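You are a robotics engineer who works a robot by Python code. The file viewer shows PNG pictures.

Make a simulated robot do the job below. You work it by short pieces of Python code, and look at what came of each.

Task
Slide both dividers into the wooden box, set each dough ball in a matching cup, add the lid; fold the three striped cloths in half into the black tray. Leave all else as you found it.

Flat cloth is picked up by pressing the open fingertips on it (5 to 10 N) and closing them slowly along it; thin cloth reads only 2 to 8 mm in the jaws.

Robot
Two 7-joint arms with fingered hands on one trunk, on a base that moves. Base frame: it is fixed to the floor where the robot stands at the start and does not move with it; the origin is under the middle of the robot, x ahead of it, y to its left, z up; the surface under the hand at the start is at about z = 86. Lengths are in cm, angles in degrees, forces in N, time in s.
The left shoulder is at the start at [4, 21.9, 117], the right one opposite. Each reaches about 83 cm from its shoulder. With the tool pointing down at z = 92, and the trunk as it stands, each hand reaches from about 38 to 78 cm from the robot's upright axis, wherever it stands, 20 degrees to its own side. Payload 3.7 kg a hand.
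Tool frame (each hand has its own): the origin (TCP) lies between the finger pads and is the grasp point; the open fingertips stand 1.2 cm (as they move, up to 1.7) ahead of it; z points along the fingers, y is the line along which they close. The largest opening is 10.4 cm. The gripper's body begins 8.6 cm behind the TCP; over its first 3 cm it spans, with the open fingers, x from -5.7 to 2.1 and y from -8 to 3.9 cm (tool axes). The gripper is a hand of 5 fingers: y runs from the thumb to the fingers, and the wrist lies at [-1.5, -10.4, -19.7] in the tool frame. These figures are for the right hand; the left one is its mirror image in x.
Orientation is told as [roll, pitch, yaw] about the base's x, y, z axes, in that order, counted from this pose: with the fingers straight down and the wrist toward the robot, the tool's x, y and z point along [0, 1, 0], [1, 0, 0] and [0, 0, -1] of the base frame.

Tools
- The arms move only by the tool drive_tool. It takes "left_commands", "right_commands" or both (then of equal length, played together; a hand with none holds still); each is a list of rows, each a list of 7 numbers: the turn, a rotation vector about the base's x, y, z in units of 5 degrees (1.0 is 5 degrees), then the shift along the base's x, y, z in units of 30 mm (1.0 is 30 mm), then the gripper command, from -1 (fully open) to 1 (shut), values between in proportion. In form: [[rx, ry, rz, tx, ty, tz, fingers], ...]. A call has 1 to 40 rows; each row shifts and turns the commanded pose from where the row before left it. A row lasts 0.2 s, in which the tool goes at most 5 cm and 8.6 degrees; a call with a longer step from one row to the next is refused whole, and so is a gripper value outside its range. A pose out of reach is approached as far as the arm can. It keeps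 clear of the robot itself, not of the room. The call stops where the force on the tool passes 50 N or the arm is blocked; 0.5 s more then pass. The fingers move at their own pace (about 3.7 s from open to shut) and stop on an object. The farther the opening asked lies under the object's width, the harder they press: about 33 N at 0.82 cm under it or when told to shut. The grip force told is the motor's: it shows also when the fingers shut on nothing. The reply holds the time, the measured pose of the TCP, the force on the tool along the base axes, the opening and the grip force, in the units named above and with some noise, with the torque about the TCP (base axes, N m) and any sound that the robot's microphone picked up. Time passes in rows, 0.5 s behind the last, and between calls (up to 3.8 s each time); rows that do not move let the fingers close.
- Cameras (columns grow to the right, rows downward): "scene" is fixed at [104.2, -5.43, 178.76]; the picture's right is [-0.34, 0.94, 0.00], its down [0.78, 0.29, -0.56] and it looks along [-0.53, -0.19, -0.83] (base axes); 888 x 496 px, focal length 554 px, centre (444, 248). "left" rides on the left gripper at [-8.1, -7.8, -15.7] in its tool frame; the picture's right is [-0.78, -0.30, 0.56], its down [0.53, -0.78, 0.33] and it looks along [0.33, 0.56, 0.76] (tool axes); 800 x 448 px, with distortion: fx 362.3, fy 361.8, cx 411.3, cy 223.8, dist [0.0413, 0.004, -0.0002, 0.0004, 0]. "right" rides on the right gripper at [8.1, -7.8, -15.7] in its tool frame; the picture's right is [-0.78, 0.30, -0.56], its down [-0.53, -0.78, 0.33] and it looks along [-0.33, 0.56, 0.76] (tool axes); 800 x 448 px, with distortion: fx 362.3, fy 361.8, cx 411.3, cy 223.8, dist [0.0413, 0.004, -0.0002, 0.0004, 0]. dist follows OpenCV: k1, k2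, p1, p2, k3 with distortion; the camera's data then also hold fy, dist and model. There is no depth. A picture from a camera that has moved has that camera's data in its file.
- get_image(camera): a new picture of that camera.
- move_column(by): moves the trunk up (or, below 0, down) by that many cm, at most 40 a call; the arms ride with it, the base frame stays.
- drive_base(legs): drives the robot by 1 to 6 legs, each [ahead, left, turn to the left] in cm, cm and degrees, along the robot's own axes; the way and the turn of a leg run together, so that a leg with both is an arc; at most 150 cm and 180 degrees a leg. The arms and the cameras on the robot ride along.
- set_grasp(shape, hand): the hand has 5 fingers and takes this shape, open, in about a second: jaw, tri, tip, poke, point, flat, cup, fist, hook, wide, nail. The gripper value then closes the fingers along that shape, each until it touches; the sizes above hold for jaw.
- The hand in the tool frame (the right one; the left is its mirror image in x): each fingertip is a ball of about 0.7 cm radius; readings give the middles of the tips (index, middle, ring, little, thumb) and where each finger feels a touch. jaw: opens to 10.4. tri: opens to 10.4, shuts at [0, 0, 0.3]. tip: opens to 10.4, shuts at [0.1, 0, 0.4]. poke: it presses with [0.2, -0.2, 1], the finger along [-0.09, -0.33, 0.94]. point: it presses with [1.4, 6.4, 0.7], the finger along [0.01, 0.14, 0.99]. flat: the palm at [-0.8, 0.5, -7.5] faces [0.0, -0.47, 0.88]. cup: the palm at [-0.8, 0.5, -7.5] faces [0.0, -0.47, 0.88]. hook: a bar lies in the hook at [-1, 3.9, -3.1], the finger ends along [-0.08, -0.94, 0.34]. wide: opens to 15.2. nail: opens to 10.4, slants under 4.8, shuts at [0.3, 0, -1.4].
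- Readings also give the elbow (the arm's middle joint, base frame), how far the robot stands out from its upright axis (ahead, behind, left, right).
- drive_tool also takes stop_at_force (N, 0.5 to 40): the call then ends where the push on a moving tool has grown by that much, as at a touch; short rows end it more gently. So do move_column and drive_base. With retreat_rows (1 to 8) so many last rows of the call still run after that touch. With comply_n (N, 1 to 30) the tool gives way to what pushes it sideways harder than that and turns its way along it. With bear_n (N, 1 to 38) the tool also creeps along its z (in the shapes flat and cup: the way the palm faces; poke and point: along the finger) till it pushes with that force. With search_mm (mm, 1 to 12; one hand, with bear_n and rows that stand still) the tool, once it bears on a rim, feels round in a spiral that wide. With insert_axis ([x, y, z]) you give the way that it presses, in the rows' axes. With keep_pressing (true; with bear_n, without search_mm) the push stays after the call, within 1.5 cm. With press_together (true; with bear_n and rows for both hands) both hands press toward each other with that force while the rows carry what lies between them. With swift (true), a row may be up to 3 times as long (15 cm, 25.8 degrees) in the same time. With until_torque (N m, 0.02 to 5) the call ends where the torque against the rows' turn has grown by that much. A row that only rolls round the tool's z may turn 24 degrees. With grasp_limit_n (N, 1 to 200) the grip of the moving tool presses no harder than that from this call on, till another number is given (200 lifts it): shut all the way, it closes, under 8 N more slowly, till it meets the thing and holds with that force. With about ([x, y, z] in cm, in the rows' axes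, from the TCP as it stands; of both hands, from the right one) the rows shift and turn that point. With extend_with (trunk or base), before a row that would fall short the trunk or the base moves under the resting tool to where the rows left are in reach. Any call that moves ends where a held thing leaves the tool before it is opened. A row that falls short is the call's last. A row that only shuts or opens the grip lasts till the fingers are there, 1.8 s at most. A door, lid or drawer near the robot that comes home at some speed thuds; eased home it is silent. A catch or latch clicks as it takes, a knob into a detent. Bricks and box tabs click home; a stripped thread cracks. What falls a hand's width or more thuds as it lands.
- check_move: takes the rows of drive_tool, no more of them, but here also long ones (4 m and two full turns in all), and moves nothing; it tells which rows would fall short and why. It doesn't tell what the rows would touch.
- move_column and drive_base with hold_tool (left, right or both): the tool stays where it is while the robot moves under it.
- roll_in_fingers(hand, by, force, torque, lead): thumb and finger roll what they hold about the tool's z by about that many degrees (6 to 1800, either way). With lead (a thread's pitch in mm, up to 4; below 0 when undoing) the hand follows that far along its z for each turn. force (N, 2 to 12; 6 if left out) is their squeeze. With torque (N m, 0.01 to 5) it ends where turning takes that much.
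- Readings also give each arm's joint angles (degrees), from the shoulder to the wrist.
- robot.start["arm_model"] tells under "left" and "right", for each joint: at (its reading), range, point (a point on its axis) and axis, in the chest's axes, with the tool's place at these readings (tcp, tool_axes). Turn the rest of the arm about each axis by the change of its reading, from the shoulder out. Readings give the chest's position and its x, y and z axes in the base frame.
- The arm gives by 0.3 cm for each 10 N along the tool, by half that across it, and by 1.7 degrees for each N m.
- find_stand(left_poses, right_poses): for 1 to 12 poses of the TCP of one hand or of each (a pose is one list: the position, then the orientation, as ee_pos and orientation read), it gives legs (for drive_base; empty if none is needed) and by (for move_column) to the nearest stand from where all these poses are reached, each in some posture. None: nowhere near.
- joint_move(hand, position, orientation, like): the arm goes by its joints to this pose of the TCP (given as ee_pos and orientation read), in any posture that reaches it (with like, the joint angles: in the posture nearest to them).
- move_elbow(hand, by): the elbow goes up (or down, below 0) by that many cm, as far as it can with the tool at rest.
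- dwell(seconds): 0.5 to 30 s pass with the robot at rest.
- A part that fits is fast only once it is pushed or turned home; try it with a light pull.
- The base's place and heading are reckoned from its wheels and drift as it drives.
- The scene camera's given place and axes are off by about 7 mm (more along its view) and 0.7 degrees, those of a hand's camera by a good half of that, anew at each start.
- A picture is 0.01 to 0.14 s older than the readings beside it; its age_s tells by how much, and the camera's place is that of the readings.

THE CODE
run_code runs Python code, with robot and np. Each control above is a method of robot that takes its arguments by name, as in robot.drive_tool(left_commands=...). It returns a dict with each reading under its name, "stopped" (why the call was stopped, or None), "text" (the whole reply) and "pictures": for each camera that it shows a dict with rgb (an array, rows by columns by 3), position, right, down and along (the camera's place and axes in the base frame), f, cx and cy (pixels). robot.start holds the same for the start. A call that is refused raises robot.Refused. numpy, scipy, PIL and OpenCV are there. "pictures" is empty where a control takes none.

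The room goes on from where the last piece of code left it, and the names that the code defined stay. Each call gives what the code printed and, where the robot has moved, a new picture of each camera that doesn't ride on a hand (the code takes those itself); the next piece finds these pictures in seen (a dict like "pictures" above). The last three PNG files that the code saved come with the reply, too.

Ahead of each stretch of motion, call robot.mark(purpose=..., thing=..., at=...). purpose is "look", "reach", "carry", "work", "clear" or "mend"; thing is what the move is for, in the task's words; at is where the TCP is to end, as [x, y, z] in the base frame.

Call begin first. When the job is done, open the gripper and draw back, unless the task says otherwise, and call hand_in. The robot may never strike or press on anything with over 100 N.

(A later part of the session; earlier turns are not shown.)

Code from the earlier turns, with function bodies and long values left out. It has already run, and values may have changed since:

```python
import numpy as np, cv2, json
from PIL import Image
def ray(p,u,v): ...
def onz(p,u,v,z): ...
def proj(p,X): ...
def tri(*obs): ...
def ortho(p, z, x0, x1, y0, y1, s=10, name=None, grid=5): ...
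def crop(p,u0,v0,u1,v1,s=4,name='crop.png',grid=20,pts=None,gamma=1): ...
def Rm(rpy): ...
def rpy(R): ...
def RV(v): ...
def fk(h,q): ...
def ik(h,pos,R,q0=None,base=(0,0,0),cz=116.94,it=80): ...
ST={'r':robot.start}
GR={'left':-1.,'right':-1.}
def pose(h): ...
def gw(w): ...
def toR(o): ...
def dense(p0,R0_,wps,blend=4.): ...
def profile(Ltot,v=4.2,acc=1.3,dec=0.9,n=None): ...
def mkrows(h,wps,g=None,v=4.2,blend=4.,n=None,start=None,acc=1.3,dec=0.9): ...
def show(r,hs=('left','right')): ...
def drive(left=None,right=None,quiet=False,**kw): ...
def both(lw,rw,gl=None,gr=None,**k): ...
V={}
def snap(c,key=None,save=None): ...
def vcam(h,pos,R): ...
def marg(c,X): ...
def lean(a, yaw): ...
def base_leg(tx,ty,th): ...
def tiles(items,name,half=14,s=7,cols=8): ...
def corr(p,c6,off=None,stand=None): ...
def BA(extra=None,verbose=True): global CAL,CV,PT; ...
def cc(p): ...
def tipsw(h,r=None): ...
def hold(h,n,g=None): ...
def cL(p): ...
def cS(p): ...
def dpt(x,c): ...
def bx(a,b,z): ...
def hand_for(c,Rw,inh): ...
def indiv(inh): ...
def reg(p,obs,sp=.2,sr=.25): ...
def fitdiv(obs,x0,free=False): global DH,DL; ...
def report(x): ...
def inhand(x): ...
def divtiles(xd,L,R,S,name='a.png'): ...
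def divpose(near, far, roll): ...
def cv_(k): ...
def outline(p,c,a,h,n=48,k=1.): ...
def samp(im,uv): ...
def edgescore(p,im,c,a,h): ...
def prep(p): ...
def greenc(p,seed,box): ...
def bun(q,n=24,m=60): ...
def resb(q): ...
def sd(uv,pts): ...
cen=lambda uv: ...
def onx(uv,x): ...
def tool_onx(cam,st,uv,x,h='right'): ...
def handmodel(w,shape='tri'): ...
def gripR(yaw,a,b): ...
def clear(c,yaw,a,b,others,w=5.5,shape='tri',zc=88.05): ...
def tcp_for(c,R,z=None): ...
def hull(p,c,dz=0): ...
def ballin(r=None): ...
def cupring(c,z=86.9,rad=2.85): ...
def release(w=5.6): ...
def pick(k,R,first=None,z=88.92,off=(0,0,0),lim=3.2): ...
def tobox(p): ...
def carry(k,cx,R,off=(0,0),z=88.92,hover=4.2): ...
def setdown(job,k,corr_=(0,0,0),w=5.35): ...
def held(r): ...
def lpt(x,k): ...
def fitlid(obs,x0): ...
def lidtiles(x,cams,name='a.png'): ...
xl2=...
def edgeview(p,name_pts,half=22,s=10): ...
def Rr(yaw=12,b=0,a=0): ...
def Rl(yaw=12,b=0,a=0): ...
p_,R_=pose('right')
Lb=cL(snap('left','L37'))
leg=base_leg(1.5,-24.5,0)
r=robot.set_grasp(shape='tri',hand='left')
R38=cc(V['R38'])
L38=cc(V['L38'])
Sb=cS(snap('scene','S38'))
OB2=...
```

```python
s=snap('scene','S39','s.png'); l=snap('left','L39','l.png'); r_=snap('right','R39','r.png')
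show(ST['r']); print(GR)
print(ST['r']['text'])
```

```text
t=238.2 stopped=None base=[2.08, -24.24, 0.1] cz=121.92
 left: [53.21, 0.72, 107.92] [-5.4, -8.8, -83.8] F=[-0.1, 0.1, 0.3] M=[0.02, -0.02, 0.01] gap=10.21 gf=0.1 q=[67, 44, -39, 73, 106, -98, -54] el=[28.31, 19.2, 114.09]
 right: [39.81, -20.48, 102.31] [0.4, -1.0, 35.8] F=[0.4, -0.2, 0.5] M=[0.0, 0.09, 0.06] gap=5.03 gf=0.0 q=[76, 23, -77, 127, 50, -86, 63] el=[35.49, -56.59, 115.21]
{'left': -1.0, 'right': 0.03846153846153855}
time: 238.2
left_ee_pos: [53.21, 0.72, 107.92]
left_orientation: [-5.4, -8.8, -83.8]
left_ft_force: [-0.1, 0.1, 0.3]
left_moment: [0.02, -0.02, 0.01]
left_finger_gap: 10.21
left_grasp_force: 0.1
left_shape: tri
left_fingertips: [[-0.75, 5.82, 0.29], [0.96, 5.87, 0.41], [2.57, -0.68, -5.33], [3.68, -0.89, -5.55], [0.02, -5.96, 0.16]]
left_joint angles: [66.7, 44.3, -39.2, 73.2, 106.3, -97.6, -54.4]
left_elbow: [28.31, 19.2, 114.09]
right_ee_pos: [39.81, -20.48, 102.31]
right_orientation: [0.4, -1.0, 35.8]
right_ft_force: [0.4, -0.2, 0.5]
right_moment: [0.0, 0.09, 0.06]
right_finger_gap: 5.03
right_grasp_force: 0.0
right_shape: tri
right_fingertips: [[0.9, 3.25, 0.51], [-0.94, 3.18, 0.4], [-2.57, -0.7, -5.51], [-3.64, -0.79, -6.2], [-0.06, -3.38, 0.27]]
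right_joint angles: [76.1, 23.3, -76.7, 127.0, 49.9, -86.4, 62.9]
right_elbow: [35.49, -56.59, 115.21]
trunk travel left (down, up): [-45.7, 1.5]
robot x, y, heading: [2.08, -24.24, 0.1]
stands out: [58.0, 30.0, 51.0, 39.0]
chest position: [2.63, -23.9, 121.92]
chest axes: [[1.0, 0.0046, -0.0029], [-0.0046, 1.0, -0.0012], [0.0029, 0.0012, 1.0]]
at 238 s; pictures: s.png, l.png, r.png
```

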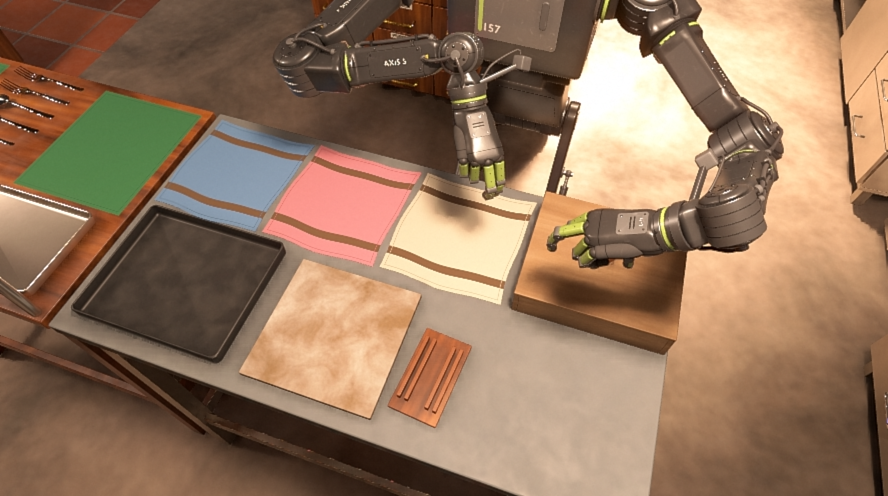

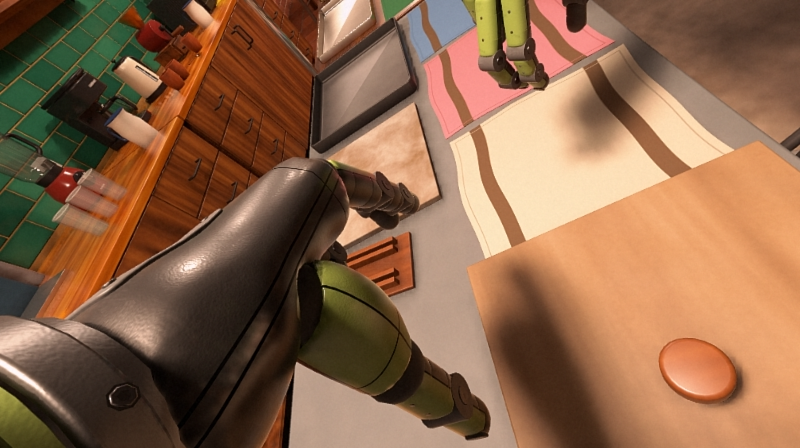

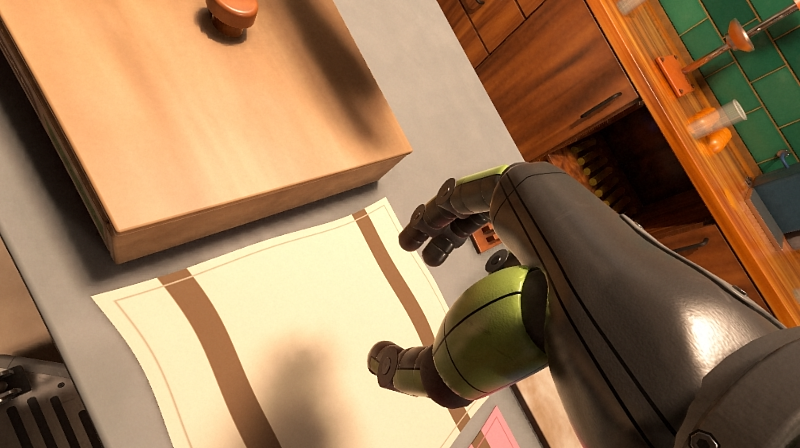

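```python
Rc,oR=reg(R38,[('crNL',(90.5,295.7)),('crFL',(385,196)),('pkFL',(496,404.5))],sp=1.,sr=.4)
Lc,oL=reg(L38,[('crNR',(622.7,43)),('crFR',(449,141.7)),('pkFL',(445.8,138.7)),('pkNL',(614.5,40.5)),('bdNL',(438.5,194.5))],sp=1.,sr=.4)
print(onz(Rc,117,231.5,92.44),onz(Rc,412.3,150.5,92.44),onz(Lc,757.7,139.5,92.44),onz(Lc,465.7,266.7,92.44))
print(tri((Rc,117,231.5),(Lc,757.7,139.5)),tri((Rc,412.3,150.5),(Lc,465.7,266.7)))
S=cS(s)
ortho(S,85.63,20,90,-95,25,8,'o.png')
crop(S,480,170,720,380,4,'c.png',20)
```

```text
reg [-0.07 -0.2   0.14 -0.12  0.07 -0.18] [-0.1 -0.1  0.   0.4  0.1 -0.1]
reg [-0.15 -0.57 -0.24 -0.04 -0.02  0.13] [-0.1 -0.1 -0.1  0.5 -0.4 -0.2  0.1  0.1  0.5 -0.3]
[ 30.42691907 -10.09048214  92.44      ] [55.00758638 -9.79491863 92.44      ] [ 30.53622777 -10.08836156  92.44      ] [55.09851159 -9.7017784  92.44      ]
(array([ 30.47, -10.1 ,  92.39]), [0.05, 0.05]) (array([55.12, -9.76, 92.34]), [0.01, 0.01])
at 238 s; pictures: o.png, c.png
```

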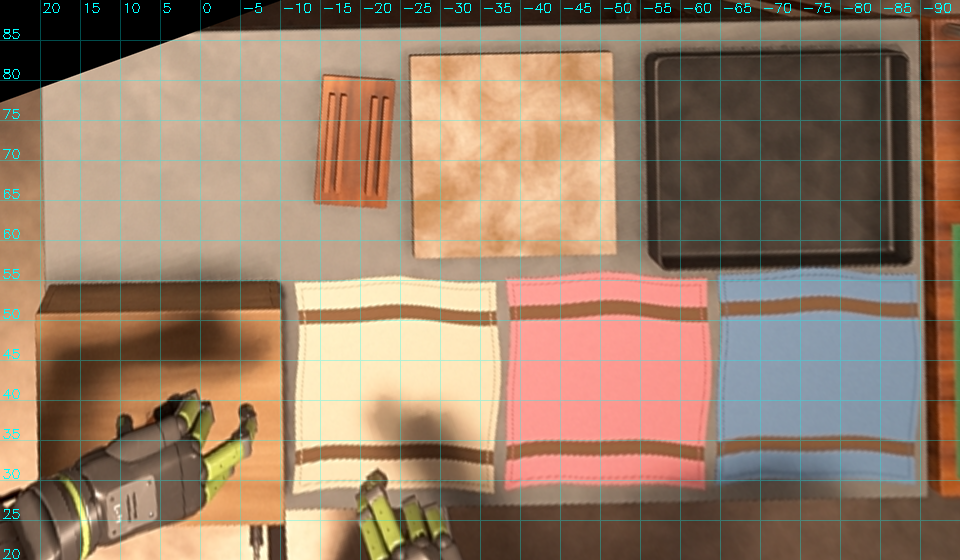

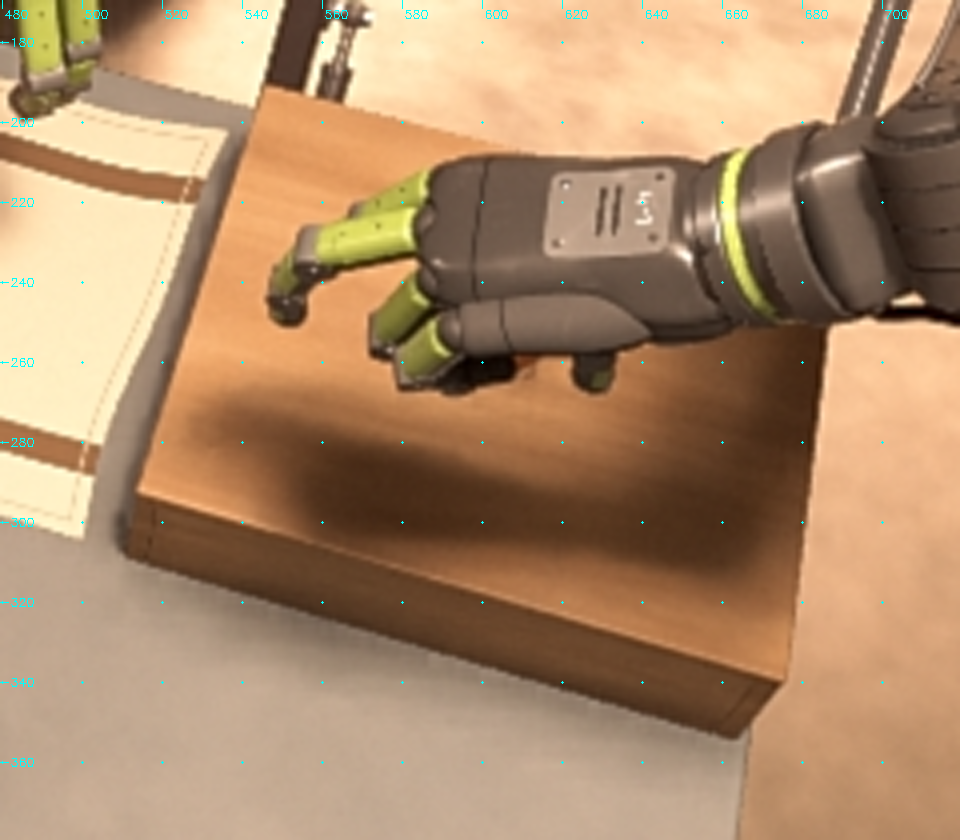

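```python
OFF=np.array([-0.1,-0.38,0])   # told = world - OFF
pL=np.array([41.85,-15.2,89.3])-OFF; pR=np.array([41.65,-34.7,89.3])-OFF
RLc=gripR(-15,4,0); RRc=Rr(12)
lw=[(pL+[2.5,0.5,12],RV([0,0,-14])@RLc),(pL+[0,-0.4,5],RLc),(pL,RLc)]
rw=[(pR+[-0.5,0,11],RRc),(pR,RRc)]
L,R=both(lw,rw,gl=gw(5),gr=gw(5),v=3.6)
print(len(L),len(R))
print(robot.check_move(left_commands=L,right_commands=R)['text'])
def trace(h,rows,start=None):
    p,Rm_=start or pose(h); out=[]
    for r in rows:
        p=p+np.array(r[3:6])*3; Rm_=RV(np.array(r[:3])*5)@Rm_; out.append((p,Rm_))
    return out
for (p,Ra),(q,Rb) in zip(trace('left',L),trace('right',R)):
    cl=p+Ra@[-8.1,-7.8,-15.7]; cr=q+Rb@[8.1,-7.8,-15.7]
    print(p.round(1),np.round(rpy(Ra)),q.round(1),np.round(rpy(Rb)),'cam',round(np.linalg.norm(cl-cr),1))
```

```text
16 16
every row is in reach
left fingertips at the last pose, as now bent (base frame): [[47.3, -17.2, 88.9], [47.8, -15.6, 89.0], [41.8, -12.7, 94.8], [41.9, -11.6, 95.2], [36.2, -13.4, 89.1]]
right fingertips at the last pose, as now bent (base frame): [[44.7, -32.8, 88.8], [45.1, -34.5, 88.8], [41.6, -36.9, 94.7], [41.7, -38.1, 95.4], [38.5, -35.0, 88.9]]
[ 53.    0.3 107.7] [ -5.  -8. -82.] [ 39.9 -21.  102.2] [ 0. -1. 35.] cam 33.2
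[ 52.4  -0.7 107.3] [ -5.  -8. -79.] [ 40.  -22.1 102.1] [ 0. -1. 33.] cam 31.7
[ 51.5  -2.3 106.6] [ -4.  -6. -73.] [ 40.2 -24.  101.8] [ 0. -1. 30.] cam 29.2
[ 50.5  -3.9 105.9] [ -3.  -5. -67.] [ 40.4 -25.9 101.5] [ 0. -1. 26.] cam 26.7
[ 49.6  -5.5 105.2] [ -3.  -4. -61.] [ 40.6 -27.8 101.2] [ 0. -0. 23.] cam 24.2
[ 48.6  -7.1 104.5] [ -2.  -3. -55.] [ 40.8 -29.7 101. ] [ 0. -0. 20.] cam 21.7
[ 47.7  -8.8 103.7] [ -0.  -2. -49.] [ 41.  -31.5 100.6] [ 0. -0. 17.] cam 19.3
[ 46.7 -10.4 103. ] [  1.  -1. -43.] [ 41.1 -32.9  99.9] [ 0. -0. 14.] cam 16.8
[ 45.8 -12.  102.3] [  2.  -1. -37.] [ 41.3 -33.8  98.7] [ 0. -0. 13.] cam 14.2
[ 44.8 -13.5 101.3] [  3.  -0. -31.] [ 41.4 -34.3  97.2] [ 0. -0. 12.] cam 11.6
[ 43.8 -14.5  99.3] [  4.  -0. -25.] [ 41.5 -34.3  95.3] [ 0.  0. 12.] cam 9.3
[ 42.7 -14.9  96.4] [  4.   0. -19.] [ 41.6 -34.3  93.4] [ 0.  0. 12.] cam 7.4
[ 42.  -15.1  93.5] [  4.   0. -16.] [ 41.6 -34.3  91.6] [ 0.  0. 12.] cam 6.3
[ 42.  -15.   91.3] [  4.   0. -15.] [ 41.7 -34.3  90.4] [ 0.  0. 12.] cam 6.2
[ 42.  -14.9  89.8] [  4.   0. -15.] [ 41.7 -34.3  89.6] [ 0.  0. 12.] cam 6.3
[ 42.  -14.8  89.3] [  4.   0. -15.] [ 41.8 -34.3  89.3] [ 0.  0. 12.] cam 6.4
at 238 s; pictures: scene
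```

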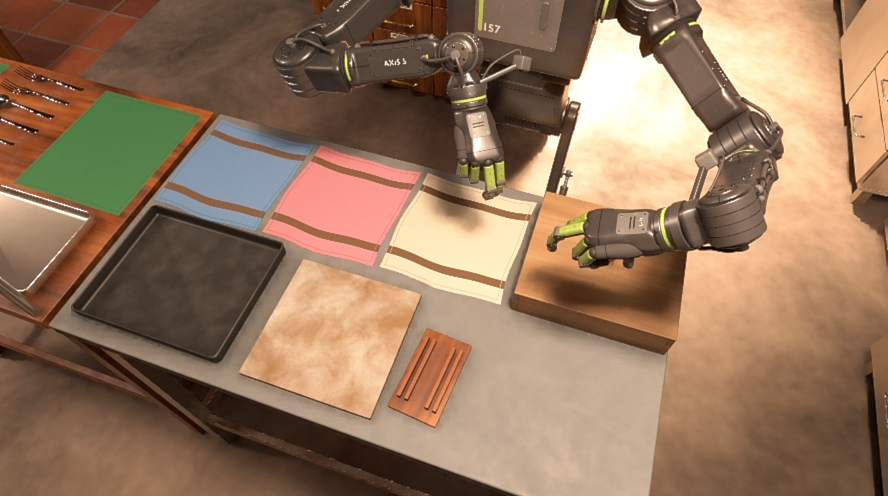

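```python
RLc=gripR(-17,4,0); RRc=Rr(15)
pL=np.array([41.85,-15.2,88.8])-OFF; pR=np.array([41.65,-34.7,88.8])-OFF
lw=[(pL+[2.5,0.3,12.5],RV([0,0,-12])@RLc),(pL+[0,-0.4,5.5],RLc),(pL,RLc)]
rw=[(pR+[-0.5,0,11.5],RRc),(pR,RRc)]
L,R=both(lw,rw,gl=gw(5),gr=gw(5),v=3.6)
robot.mark(purpose='reach',thing='cream striped cloth',at=[float(x) for x in pR.round(1)])
r=drive(L,R)
l=snap('left','L40','l.png'); r_=snap('right','R40','r.png')
print(tipsw('left').round(2),tipsw('right').round(2))
```

```text
t=242.4 stopped=None base=[2.08, -24.24, 0.1] cz=121.91
 left: [41.93, -15.02, 88.9] [4.1, 0.1, -17.0] F=[-0.3, -0.2, -0.1] M=[0.02, -0.03, 0.03] gap=4.91 gf=0.1 q=[43, 38, -68, 128, 21, -87, 57] el=[24.39, 16.01, 103.3]
 right: [41.73, -34.23, 88.79] [0.2, 0.0, 15.2] F=[0.2, 0.1, 0.2] M=[-0.02, 0.03, 0.02] gap=5.03 gf=0.0 q=[58, 46, -85, 130, 26, -77, 72] el=[26.38, -67.3, 109.51]
[[ 44.73 -16.81  88.42]
 [ 45.22 -15.16  88.57]
 [ 41.89 -12.79  94.55]
 [ 42.16 -11.77  95.4 ]
 [ 38.77 -13.96  88.63]] [[ 44.63 -32.51  88.28]
 [ 45.04 -34.3   88.39]
 [ 41.73 -36.91  94.29]
 [ 41.93 -37.97  94.98]
 [ 38.48 -35.17  88.52]]
at 242 s; pictures: scene, l.png, r.png
```

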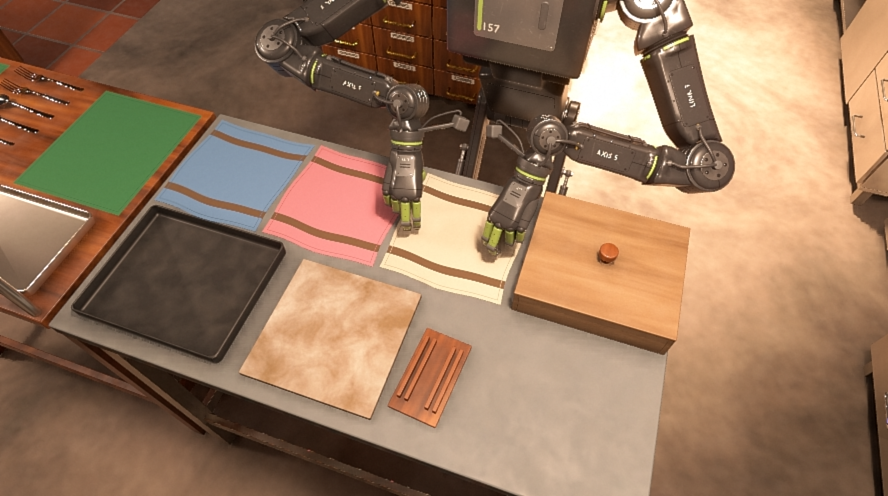

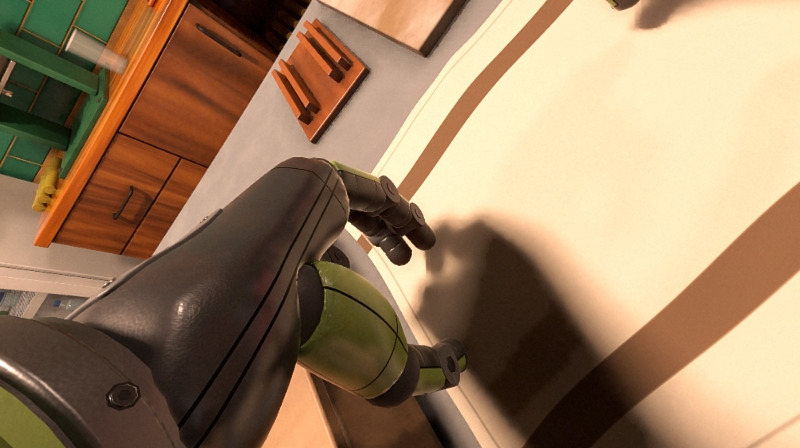

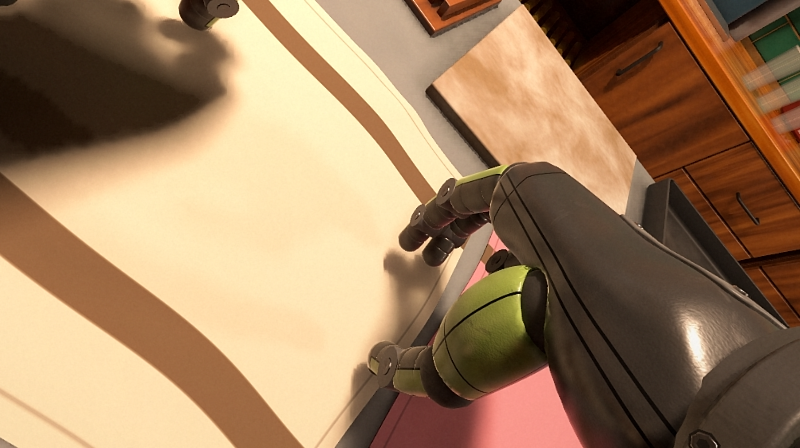

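```python
def land(h,p,name):
    c=cc(p); T=tipsw(h)[[0,1,4]].copy(); T[:,2]=85.65
    tc=pose(h)[0].copy(); tc[2]=85.65
    x0,x1=25,60; y0,y1=tc[1]-17,tc[1]+17; s=20
    im=ortho(c,85.65,x0,x1,y0,y1,s,None,5)
    for X in list(T)+[tc]:
        cv2.circle(im,(int((y1-X[1])*s),int((x1-X[0])*s)),int(.7*s),(0,0,255),1)
    return im
a=land('left',l,None); b=land('right',r_,None)
Image.fromarray(np.hstack([a,b[:a.shape[0]]])).save('o.png')
```

```text
at 242 s; pictures: o.png
```

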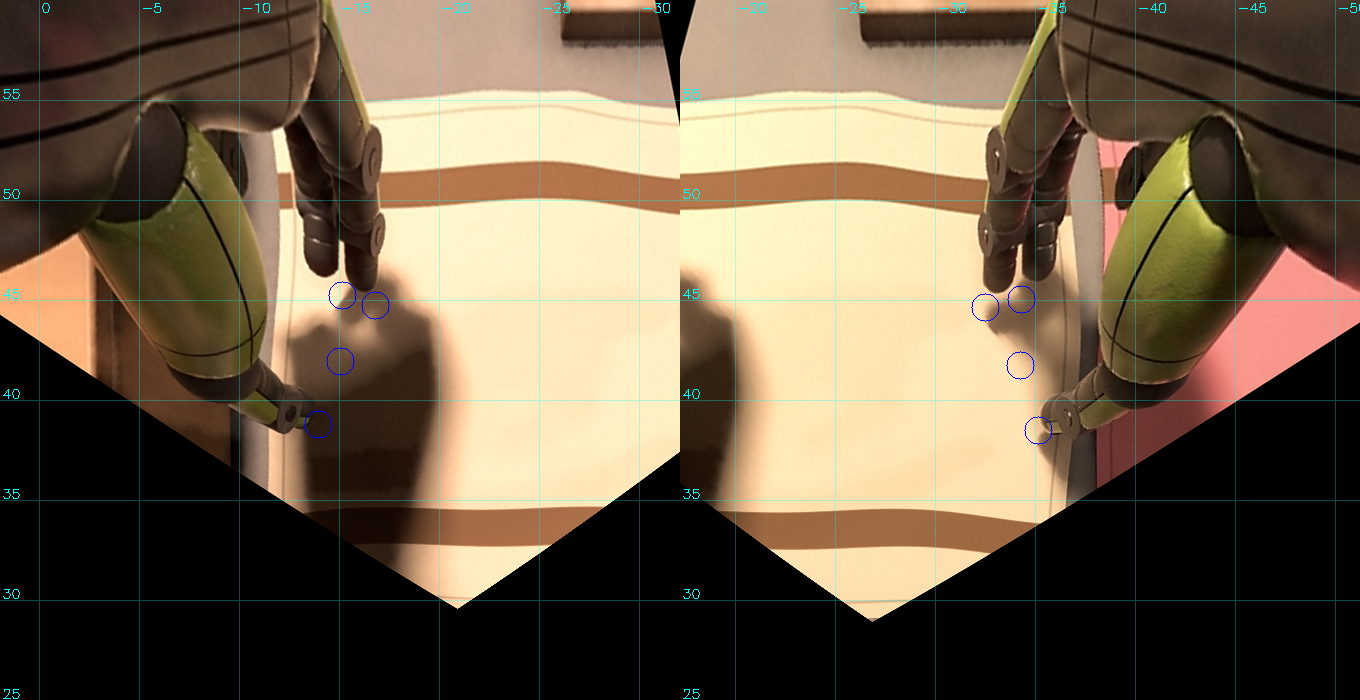

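```python
def dn(h,steps,n,g=None):
    rows=hold(h,n,g)
    for i,d in enumerate(steps): rows[i][5]=-d/3
    return rows
r=drive(dn('left',[.5,.3],9),dn('right',[.45,.25],9),bear_n=7,grasp_limit_n=20)
print(r['text'])
l=snap('left','L41','l.png'); r_=snap('right','R41','r.png')
```

```text
t=244.4 stopped=None base=[2.08, -24.24, 0.1] cz=121.9
 left: [41.99, -15.0, 87.08] [3.9, -0.3, -17.1] F=[-0.7, -0.1, 6.4] M=[-0.05, -0.05, 0.01] gap=4.97 gf=0.0 q=[41, 38, -69, 126, 19, -84, 57] el=[23.7, 16.1, 102.72]
 right: [41.69, -34.19, 87.1] [0.2, 0.0, 15.2] F=[0.0, -0.3, 6.8] M=[-0.03, 0.23, 0.04] gap=5.06 gf=0.1 q=[56, 46, -85, 128, 24, -75, 72] el=[26.02, -67.11, 108.68]
 left_mean force: [-0.54, 0.05, 4.95]
 right_mean force: [0.16, -0.17, 5.29]
time: 244.4
left_ee_pos: [41.99, -15.0, 87.08]
left_orientation: [3.9, -0.3, -17.1]
left_ft_force: [-0.7, -0.1, 6.4]
left_mean force: [-0.54, 0.05, 4.95]
left_moment: [-0.05, -0.05, 0.01]
left_finger_gap: 4.97
left_grasp_force: 0.0
left_shape: tri
left_fingertips: [[-0.77, 3.05, 0.44], [0.8, 3.19, 0.38], [2.52, -0.7, -5.48], [3.63, -0.74, -6.26], [0.07, -3.33, 0.28]]
left_joint angles: [40.8, 38.2, -69.1, 126.0, 18.7, -83.7, 56.9]
left_elbow: [23.7, 16.1, 102.72]
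right_ee_pos: [41.69, -34.19, 87.1]
right_orientation: [0.2, 0.0, 15.2]
right_ft_force: [0.0, -0.3, 6.8]
right_mean force: [0.16, -0.17, 5.29]
right_moment: [-0.03, 0.23, 0.04]
right_finger_gap: 5.06
right_grasp_force: 0.1
right_shape: tri
right_fingertips: [[0.9, 3.25, 0.51], [-0.94, 3.18, 0.4], [-2.57, -0.7, -5.51], [-3.64, -0.79, -6.2], [-0.07, -3.38, 0.3]]
right_joint angles: [55.5, 45.6, -85.4, 127.5, 23.8, -74.7, 71.8]
right_elbow: [26.02, -67.11, 108.68]
left joints allow a turn about the tool's z of: [240.0, -40.0]
right joints allow a turn about the tool's z of: [100.0, -240.0]
trunk travel left (down, up): [-45.7, 1.5]
robot x, y, heading: [2.08, -24.24, 0.1]
stands out: [46.0, 30.0, 47.0, 50.0]
chest position: [2.34, -24.07, 121.9]
chest axes: [[1.0, 0.0045, -0.0006], [-0.0045, 1.0, 0.0002], [0.0006, -0.0002, 1.0]]
at 244 s; pictures: scene, l.png, r.png
```

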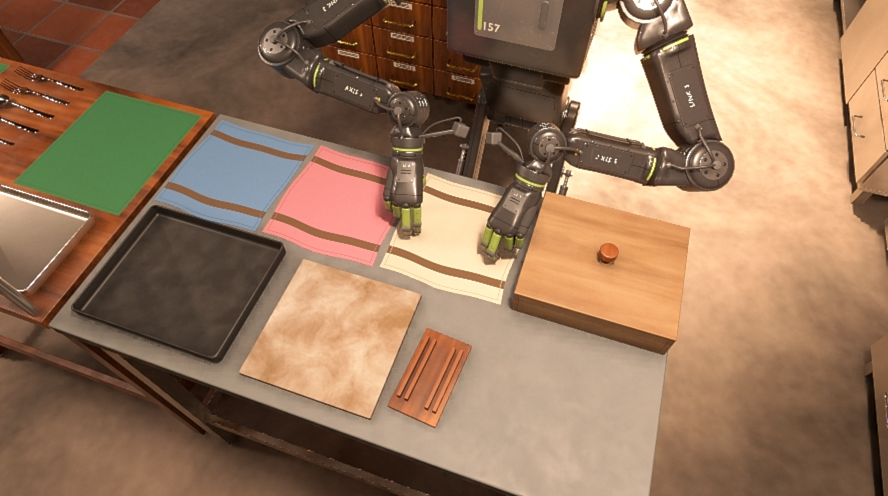

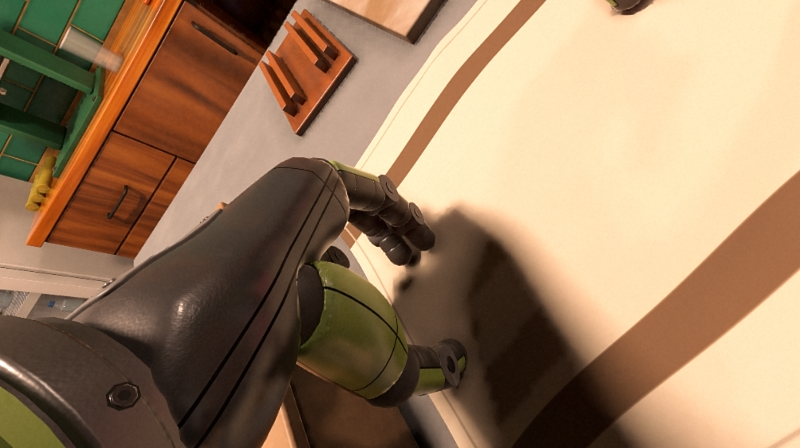

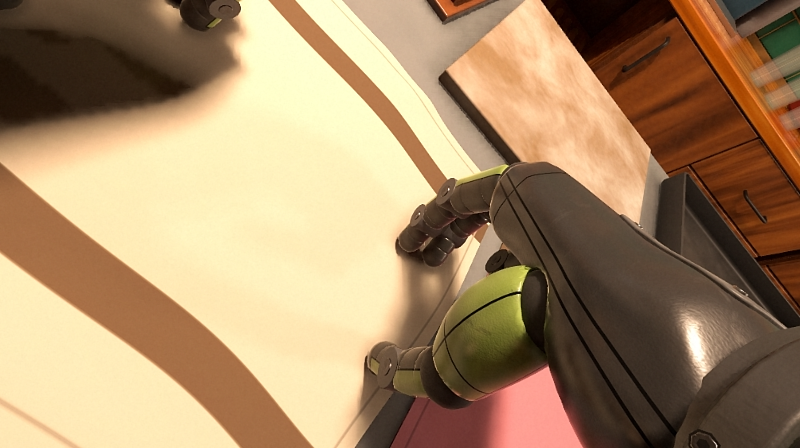

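```python
L=hold('left',4); R=hold('right',4)
ax=pose('right')[1][:,0]
for i in (0,1): R[i][:3]=[float(x) for x in ax*0.75/5]
r=drive(L,R,bear_n=7)
print(r['left_fingertips'],r['right_fingertips'])
```

```text
t=245.7 stopped=None base=[2.08, -24.24, 0.1] cz=121.9
 left: [41.97, -14.94, 87.08] [4.0, -0.3, -17.1] F=[-1.1, 1.0, 5.2] M=[-0.12, -0.13, 0.0] gap=4.97 gf=0.0 q=[41, 38, -69, 126, 19, -84, 57] el=[23.62, 16.09, 102.71]
 right: [41.83, -34.14, 87.14] [0.2, 0.6, 15.3] F=[0.0, -0.3, 7.4] M=[0.05, -0.15, 0.05] gap=4.88 gf=0.0 q=[56, 45, -85, 127, 25, -75, 71] el=[26.21, -67.0, 108.81]
 left_mean force: [-0.99, 0.42, 6.2]
 right_mean force: [0.15, 0.2, 6.71]
[[-0.85, 3.18, 0.47], [0.8, 3.19, 0.38], [2.52, -0.7, -5.48], [3.63, -0.74, -6.26], [0.07, -3.33, 0.28]] [[0.81, 3.11, 0.48], [-0.86, 3.1, 0.39], [-2.57, -0.7, -5.51], [-3.64, -0.79, -6.2], [-0.01, -3.27, 0.35]]
at 246 s; pictures: scene
```

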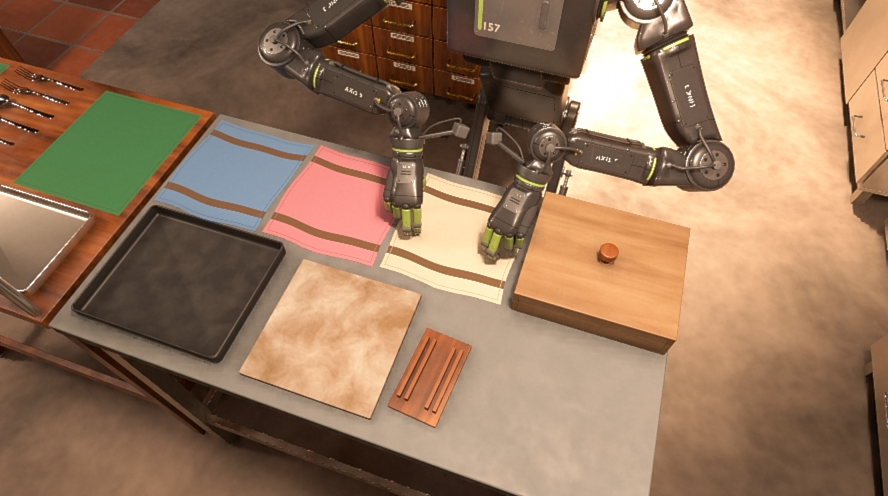

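```python
def closing(w0=5.0,step=0.42):
    ws=list(np.arange(w0-step,1.3,-step)); 
    return [[0,0,0,0,0,0,gw(w)] for w in ws]+[[0,0,0,0,0,0,1.0]]*3
robot.mark(purpose='reach',thing='cream striped cloth',at=[41.8,-34.1,87.1])
r=drive(closing(),closing(),bear_n=7,grasp_limit_n=20)
print(r['left_fingertips'],r['right_fingertips'])
l=snap('left','L42','l.png'); r_=snap('right','R42','r.png')
```

```text
t=246.9 stopped=stopped in row 2 (left hand): the held thing left the tool; the commanded pose is now the measured one base=[2.08, -24.24, 0.1] cz=121.89
 left: [42.24, -15.02, 87.1] [3.9, -0.7, -17.0] F=[0.2, -0.2, 2.6] M=[-0.03, -0.05, 0.02] gap=3.87 gf=0.1 q=[41, 38, -69, 126, 18, -83, 57] el=[23.62, 16.09, 102.71]
 right: [41.95, -34.07, 87.05] [0.4, 0.6, 15.3] F=[0.2, 0.1, 1.0] M=[0.0, 0.06, 0.04] gap=2.65 gf=7.7 q=[56, 45, -85, 127, 25, -75, 71] el=[26.22, -66.99, 108.7]
 left_mean force: [2.78, -1.26, 5.49]
 right_mean force: [3.12, 1.19, 6.05]
[[-0.98, 2.67, 0.41], [0.79, 2.71, 0.39], [2.52, -0.7, -5.48], [3.63, -0.74, -6.26], [-0.01, -2.71, 0.39]] [[0.79, 1.82, 0.26], [-0.87, 1.84, 0.18], [-2.51, -0.71, -6.25], [-3.69, -0.76, -6.9], [0.1, -1.3, 0.08]]
at 247 s; pictures: scene, l.png, r.png
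```

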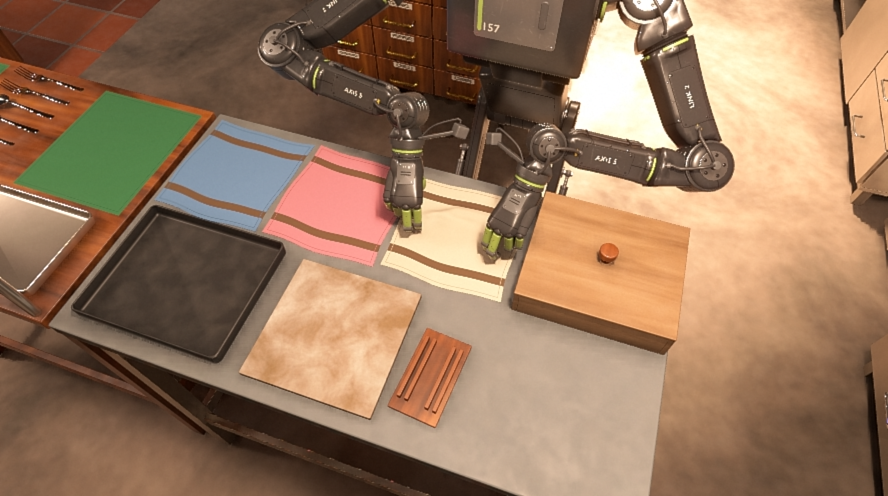

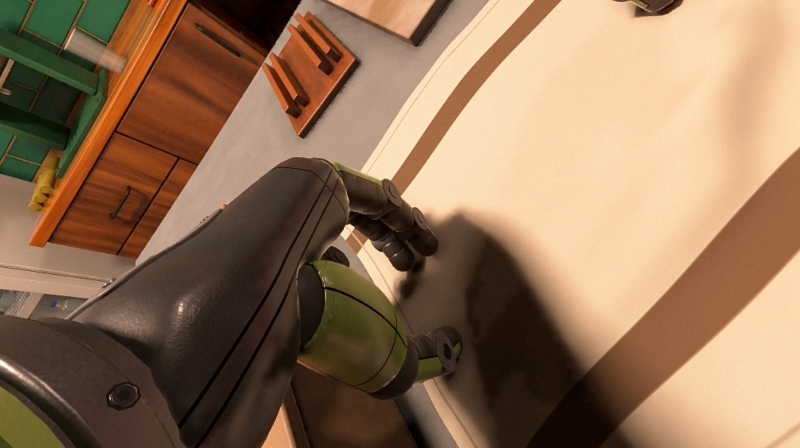

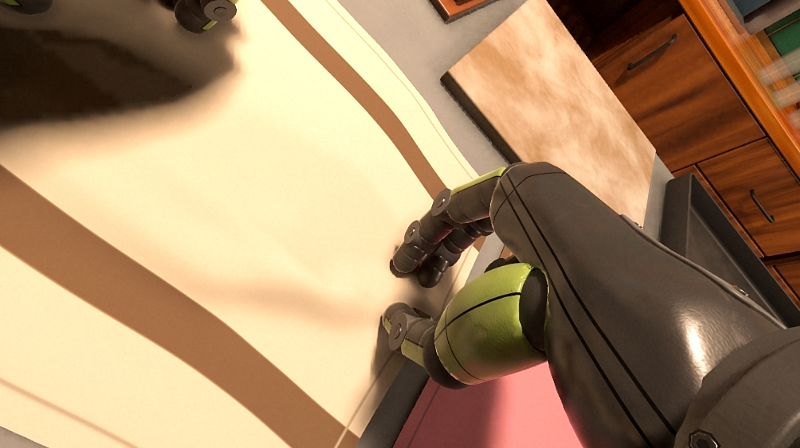

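```python
print(r['text'])
a=crop(V['R41'],280,170,560,448,3,'c.png',0); b=crop(V['R42'],280,170,560,448,3,'c.png',0)
Image.fromarray(np.hstack([a,b])).save('c.png')
a=crop(V['L41'],300,170,580,448,3,'c2.png',0,gamma=.7); b=crop(V['L42'],300,170,580,448,3,'c2.png',0,gamma=.7)
Image.fromarray(np.hstack([a,b])).save('c2.png')
s=snap('scene','S42')
a=ortho(cS(V['S39']),85.65,24,60,-42,-6,20,None,5); b=ortho(cS(s),85.65,24,60,-42,-6,20,None,5)
Image.fromarray(np.hstack([a,b])).save('o.png')
```

```text
time: 246.9
left_ee_pos: [42.24, -15.02, 87.1]
left_orientation: [3.9, -0.7, -17.0]
left_ft_force: [0.2, -0.2, 2.6]
left_mean force: [2.78, -1.26, 5.49]
left_moment: [-0.03, -0.05, 0.02]
left_finger_gap: 3.87
left_grasp_force: 0.1
left_shape: tri
left_fingertips: [[-0.98, 2.67, 0.41], [0.79, 2.71, 0.39], [2.52, -0.7, -5.48], [3.63, -0.74, -6.26], [-0.01, -2.71, 0.39]]
left_joint angles: [40.7, 38.3, -69.0, 126.1, 18.2, -83.4, 57.0]
left_elbow: [23.62, 16.09, 102.71]
right_ee_pos: [41.95, -34.07, 87.05]
right_orientation: [0.4, 0.6, 15.3]
right_ft_force: [0.2, 0.1, 1.0]
right_mean force: [3.12, 1.19, 6.05]
right_moment: [0.0, 0.06, 0.04]
right_finger_gap: 2.65
right_grasp_force: 7.7
right_shape: tri
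right_fingertips: [[0.79, 1.82, 0.26], [-0.87, 1.84, 0.18], [-2.51, -0.71, -6.25], [-3.69, -0.76, -6.9], [0.1, -1.3, 0.08]]
right_joint angles: [55.7, 45.2, -85.1, 126.9, 24.9, -74.6, 71.3]
right_elbow: [26.22, -66.99, 108.7]
left joints allow a turn about the tool's z of: [240.0, -40.0]
right joints allow a turn about the tool's z of: [100.0, -230.0]
trunk travel left (down, up): [-45.7, 1.5]
robot x, y, heading: [2.08, -24.24, 0.1]
stands out: [46.0, 30.0, 47.0, 50.0]
chest position: [2.49, -24.09, 121.89]
chest axes: [[1.0, 0.0045, -0.0018], [-0.0045, 1.0, 0.0003], [0.0018, -0.0003, 1.0]]
stopped in row 2 (left hand): the held thing left the tool; the commanded pose is now the measured one
at 247 s; pictures: c.png, c2.png, o.png
```

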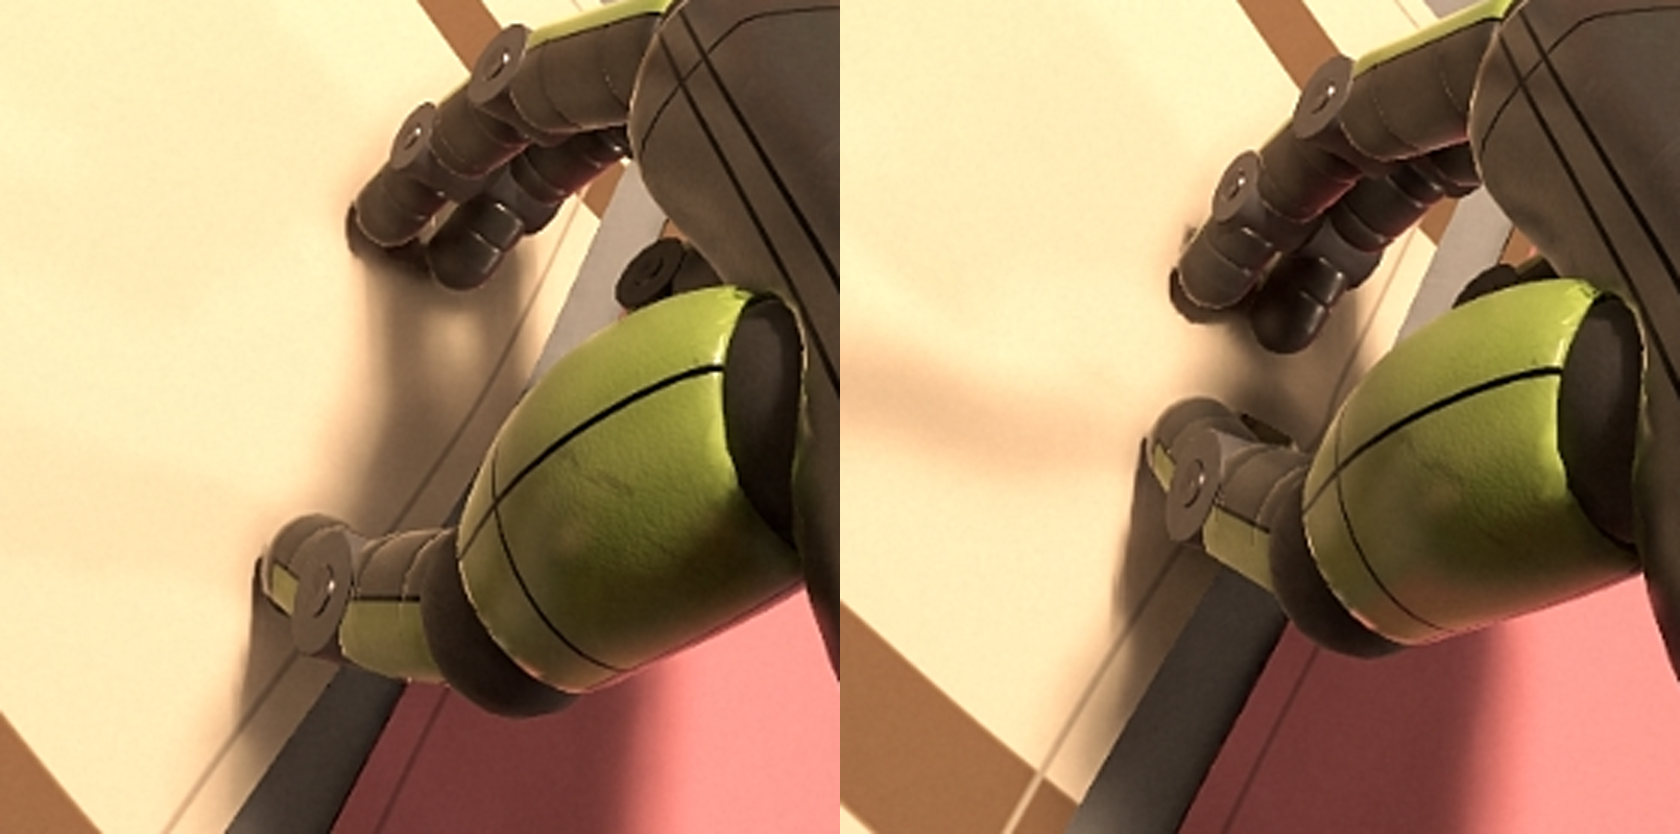

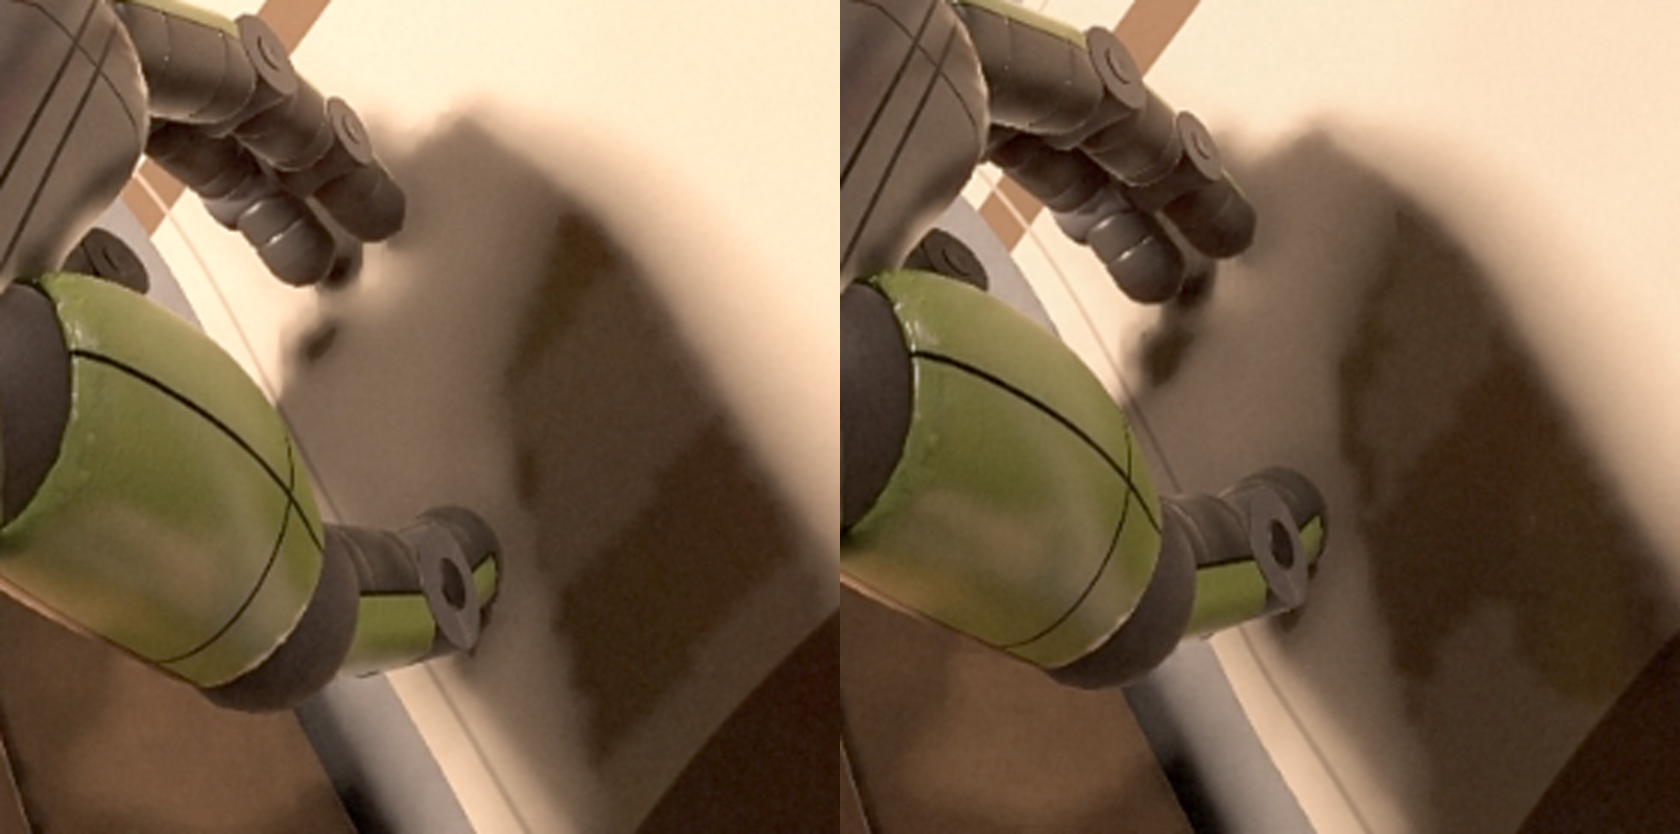

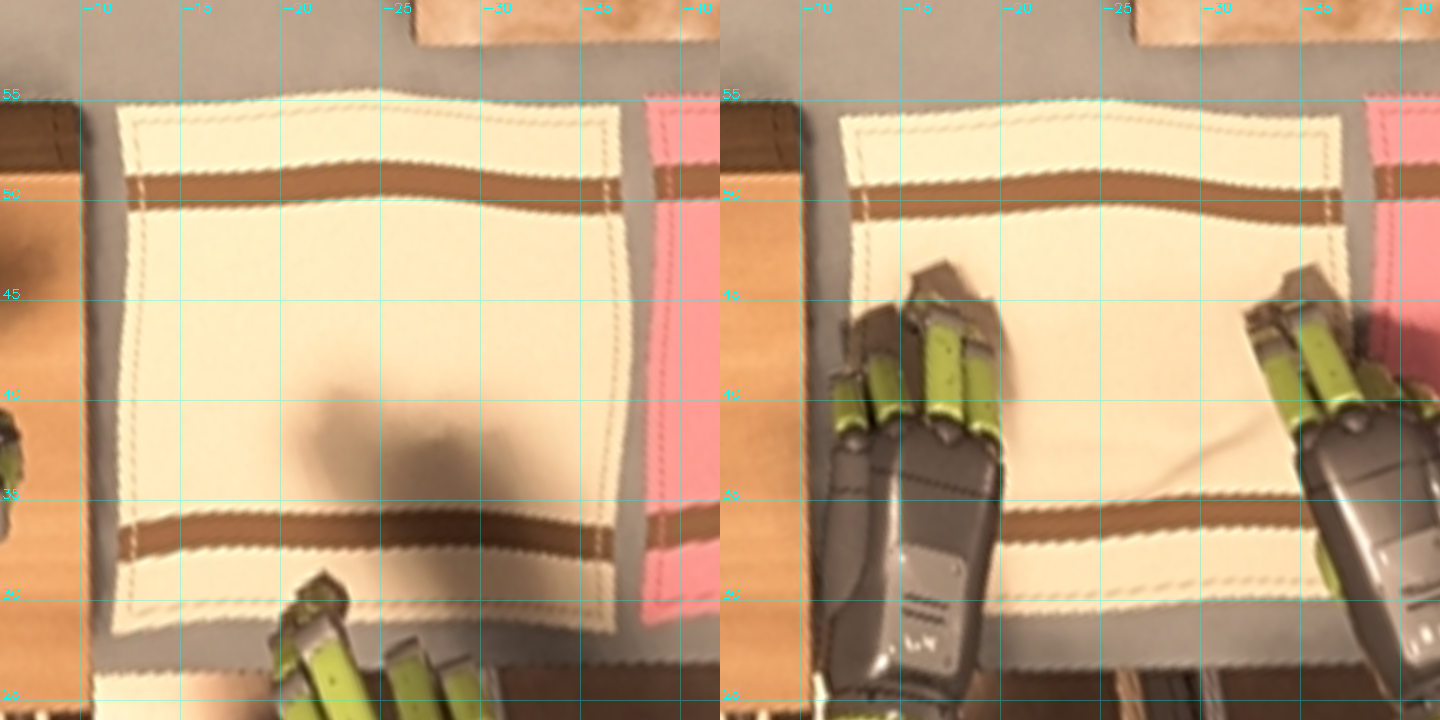

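```python
g0=gw(4.16)
rows=[[0,0,0,0,0,0,g0]]*4+[[0,0,0,0,0,0,1.0]]*4
r=drive(rows,rows,bear_n=7,grasp_limit_n=20)
print(r['left_fingertips'],r['right_fingertips'])
l=snap('left','L43'); r_=snap('right','R43')
a=crop(l,300,170,580,448,3,'c.png',0,gamma=.7); b=crop(r_,280,170,560,448,3,'c.png',0)
Image.fromarray(np.hstack([a,b])).save('c.png')
s=snap('scene','S43')
ortho(cS(s),85.65,24,60,-42,-6,20,'o.png',5);
```

```text
t=250.4 stopped=stopped in row 7 (left hand): the held thing left the tool; the commanded pose is now the measured one base=[2.08, -24.24, 0.1] cz=121.9
 left: [42.17, -15.0, 87.04] [3.9, -0.7, -17.0] F=[0.6, 1.2, 3.6] M=[0.02, -0.04, 0.06] gap=0.0 gf=0.1 q=[40, 38, -69, 126, 18, -84, 57] el=[23.6, 16.1, 102.59]
 right: [42.19, -34.05, 87.15] [0.5, 0.3, 15.2] F=[-0.1, -0.3, 3.7] M=[-0.01, 0.04, 0.04] gap=0.44 gf=19.5 q=[56, 45, -85, 127, 25, -74, 71] el=[26.22, -66.99, 108.7]
 left_mean force: [-1.04, 0.26, 6.5]
 right_mean force: [1.05, 0.52, 6.5]
[[-0.81, 1.18, 0.29], [0.88, -0.3, 0.2], [2.5, -0.72, -5.66], [3.63, -0.74, -6.26], [-0.34, -0.33, 0.29]] [[0.97, 0.89, 0.34], [-0.86, 0.68, 0.27], [-2.56, -0.36, -6.51], [-3.7, -0.5, -7.12], [0.18, -0.22, 0.01]]
at 250 s; pictures: scene, c.png, o.png
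```

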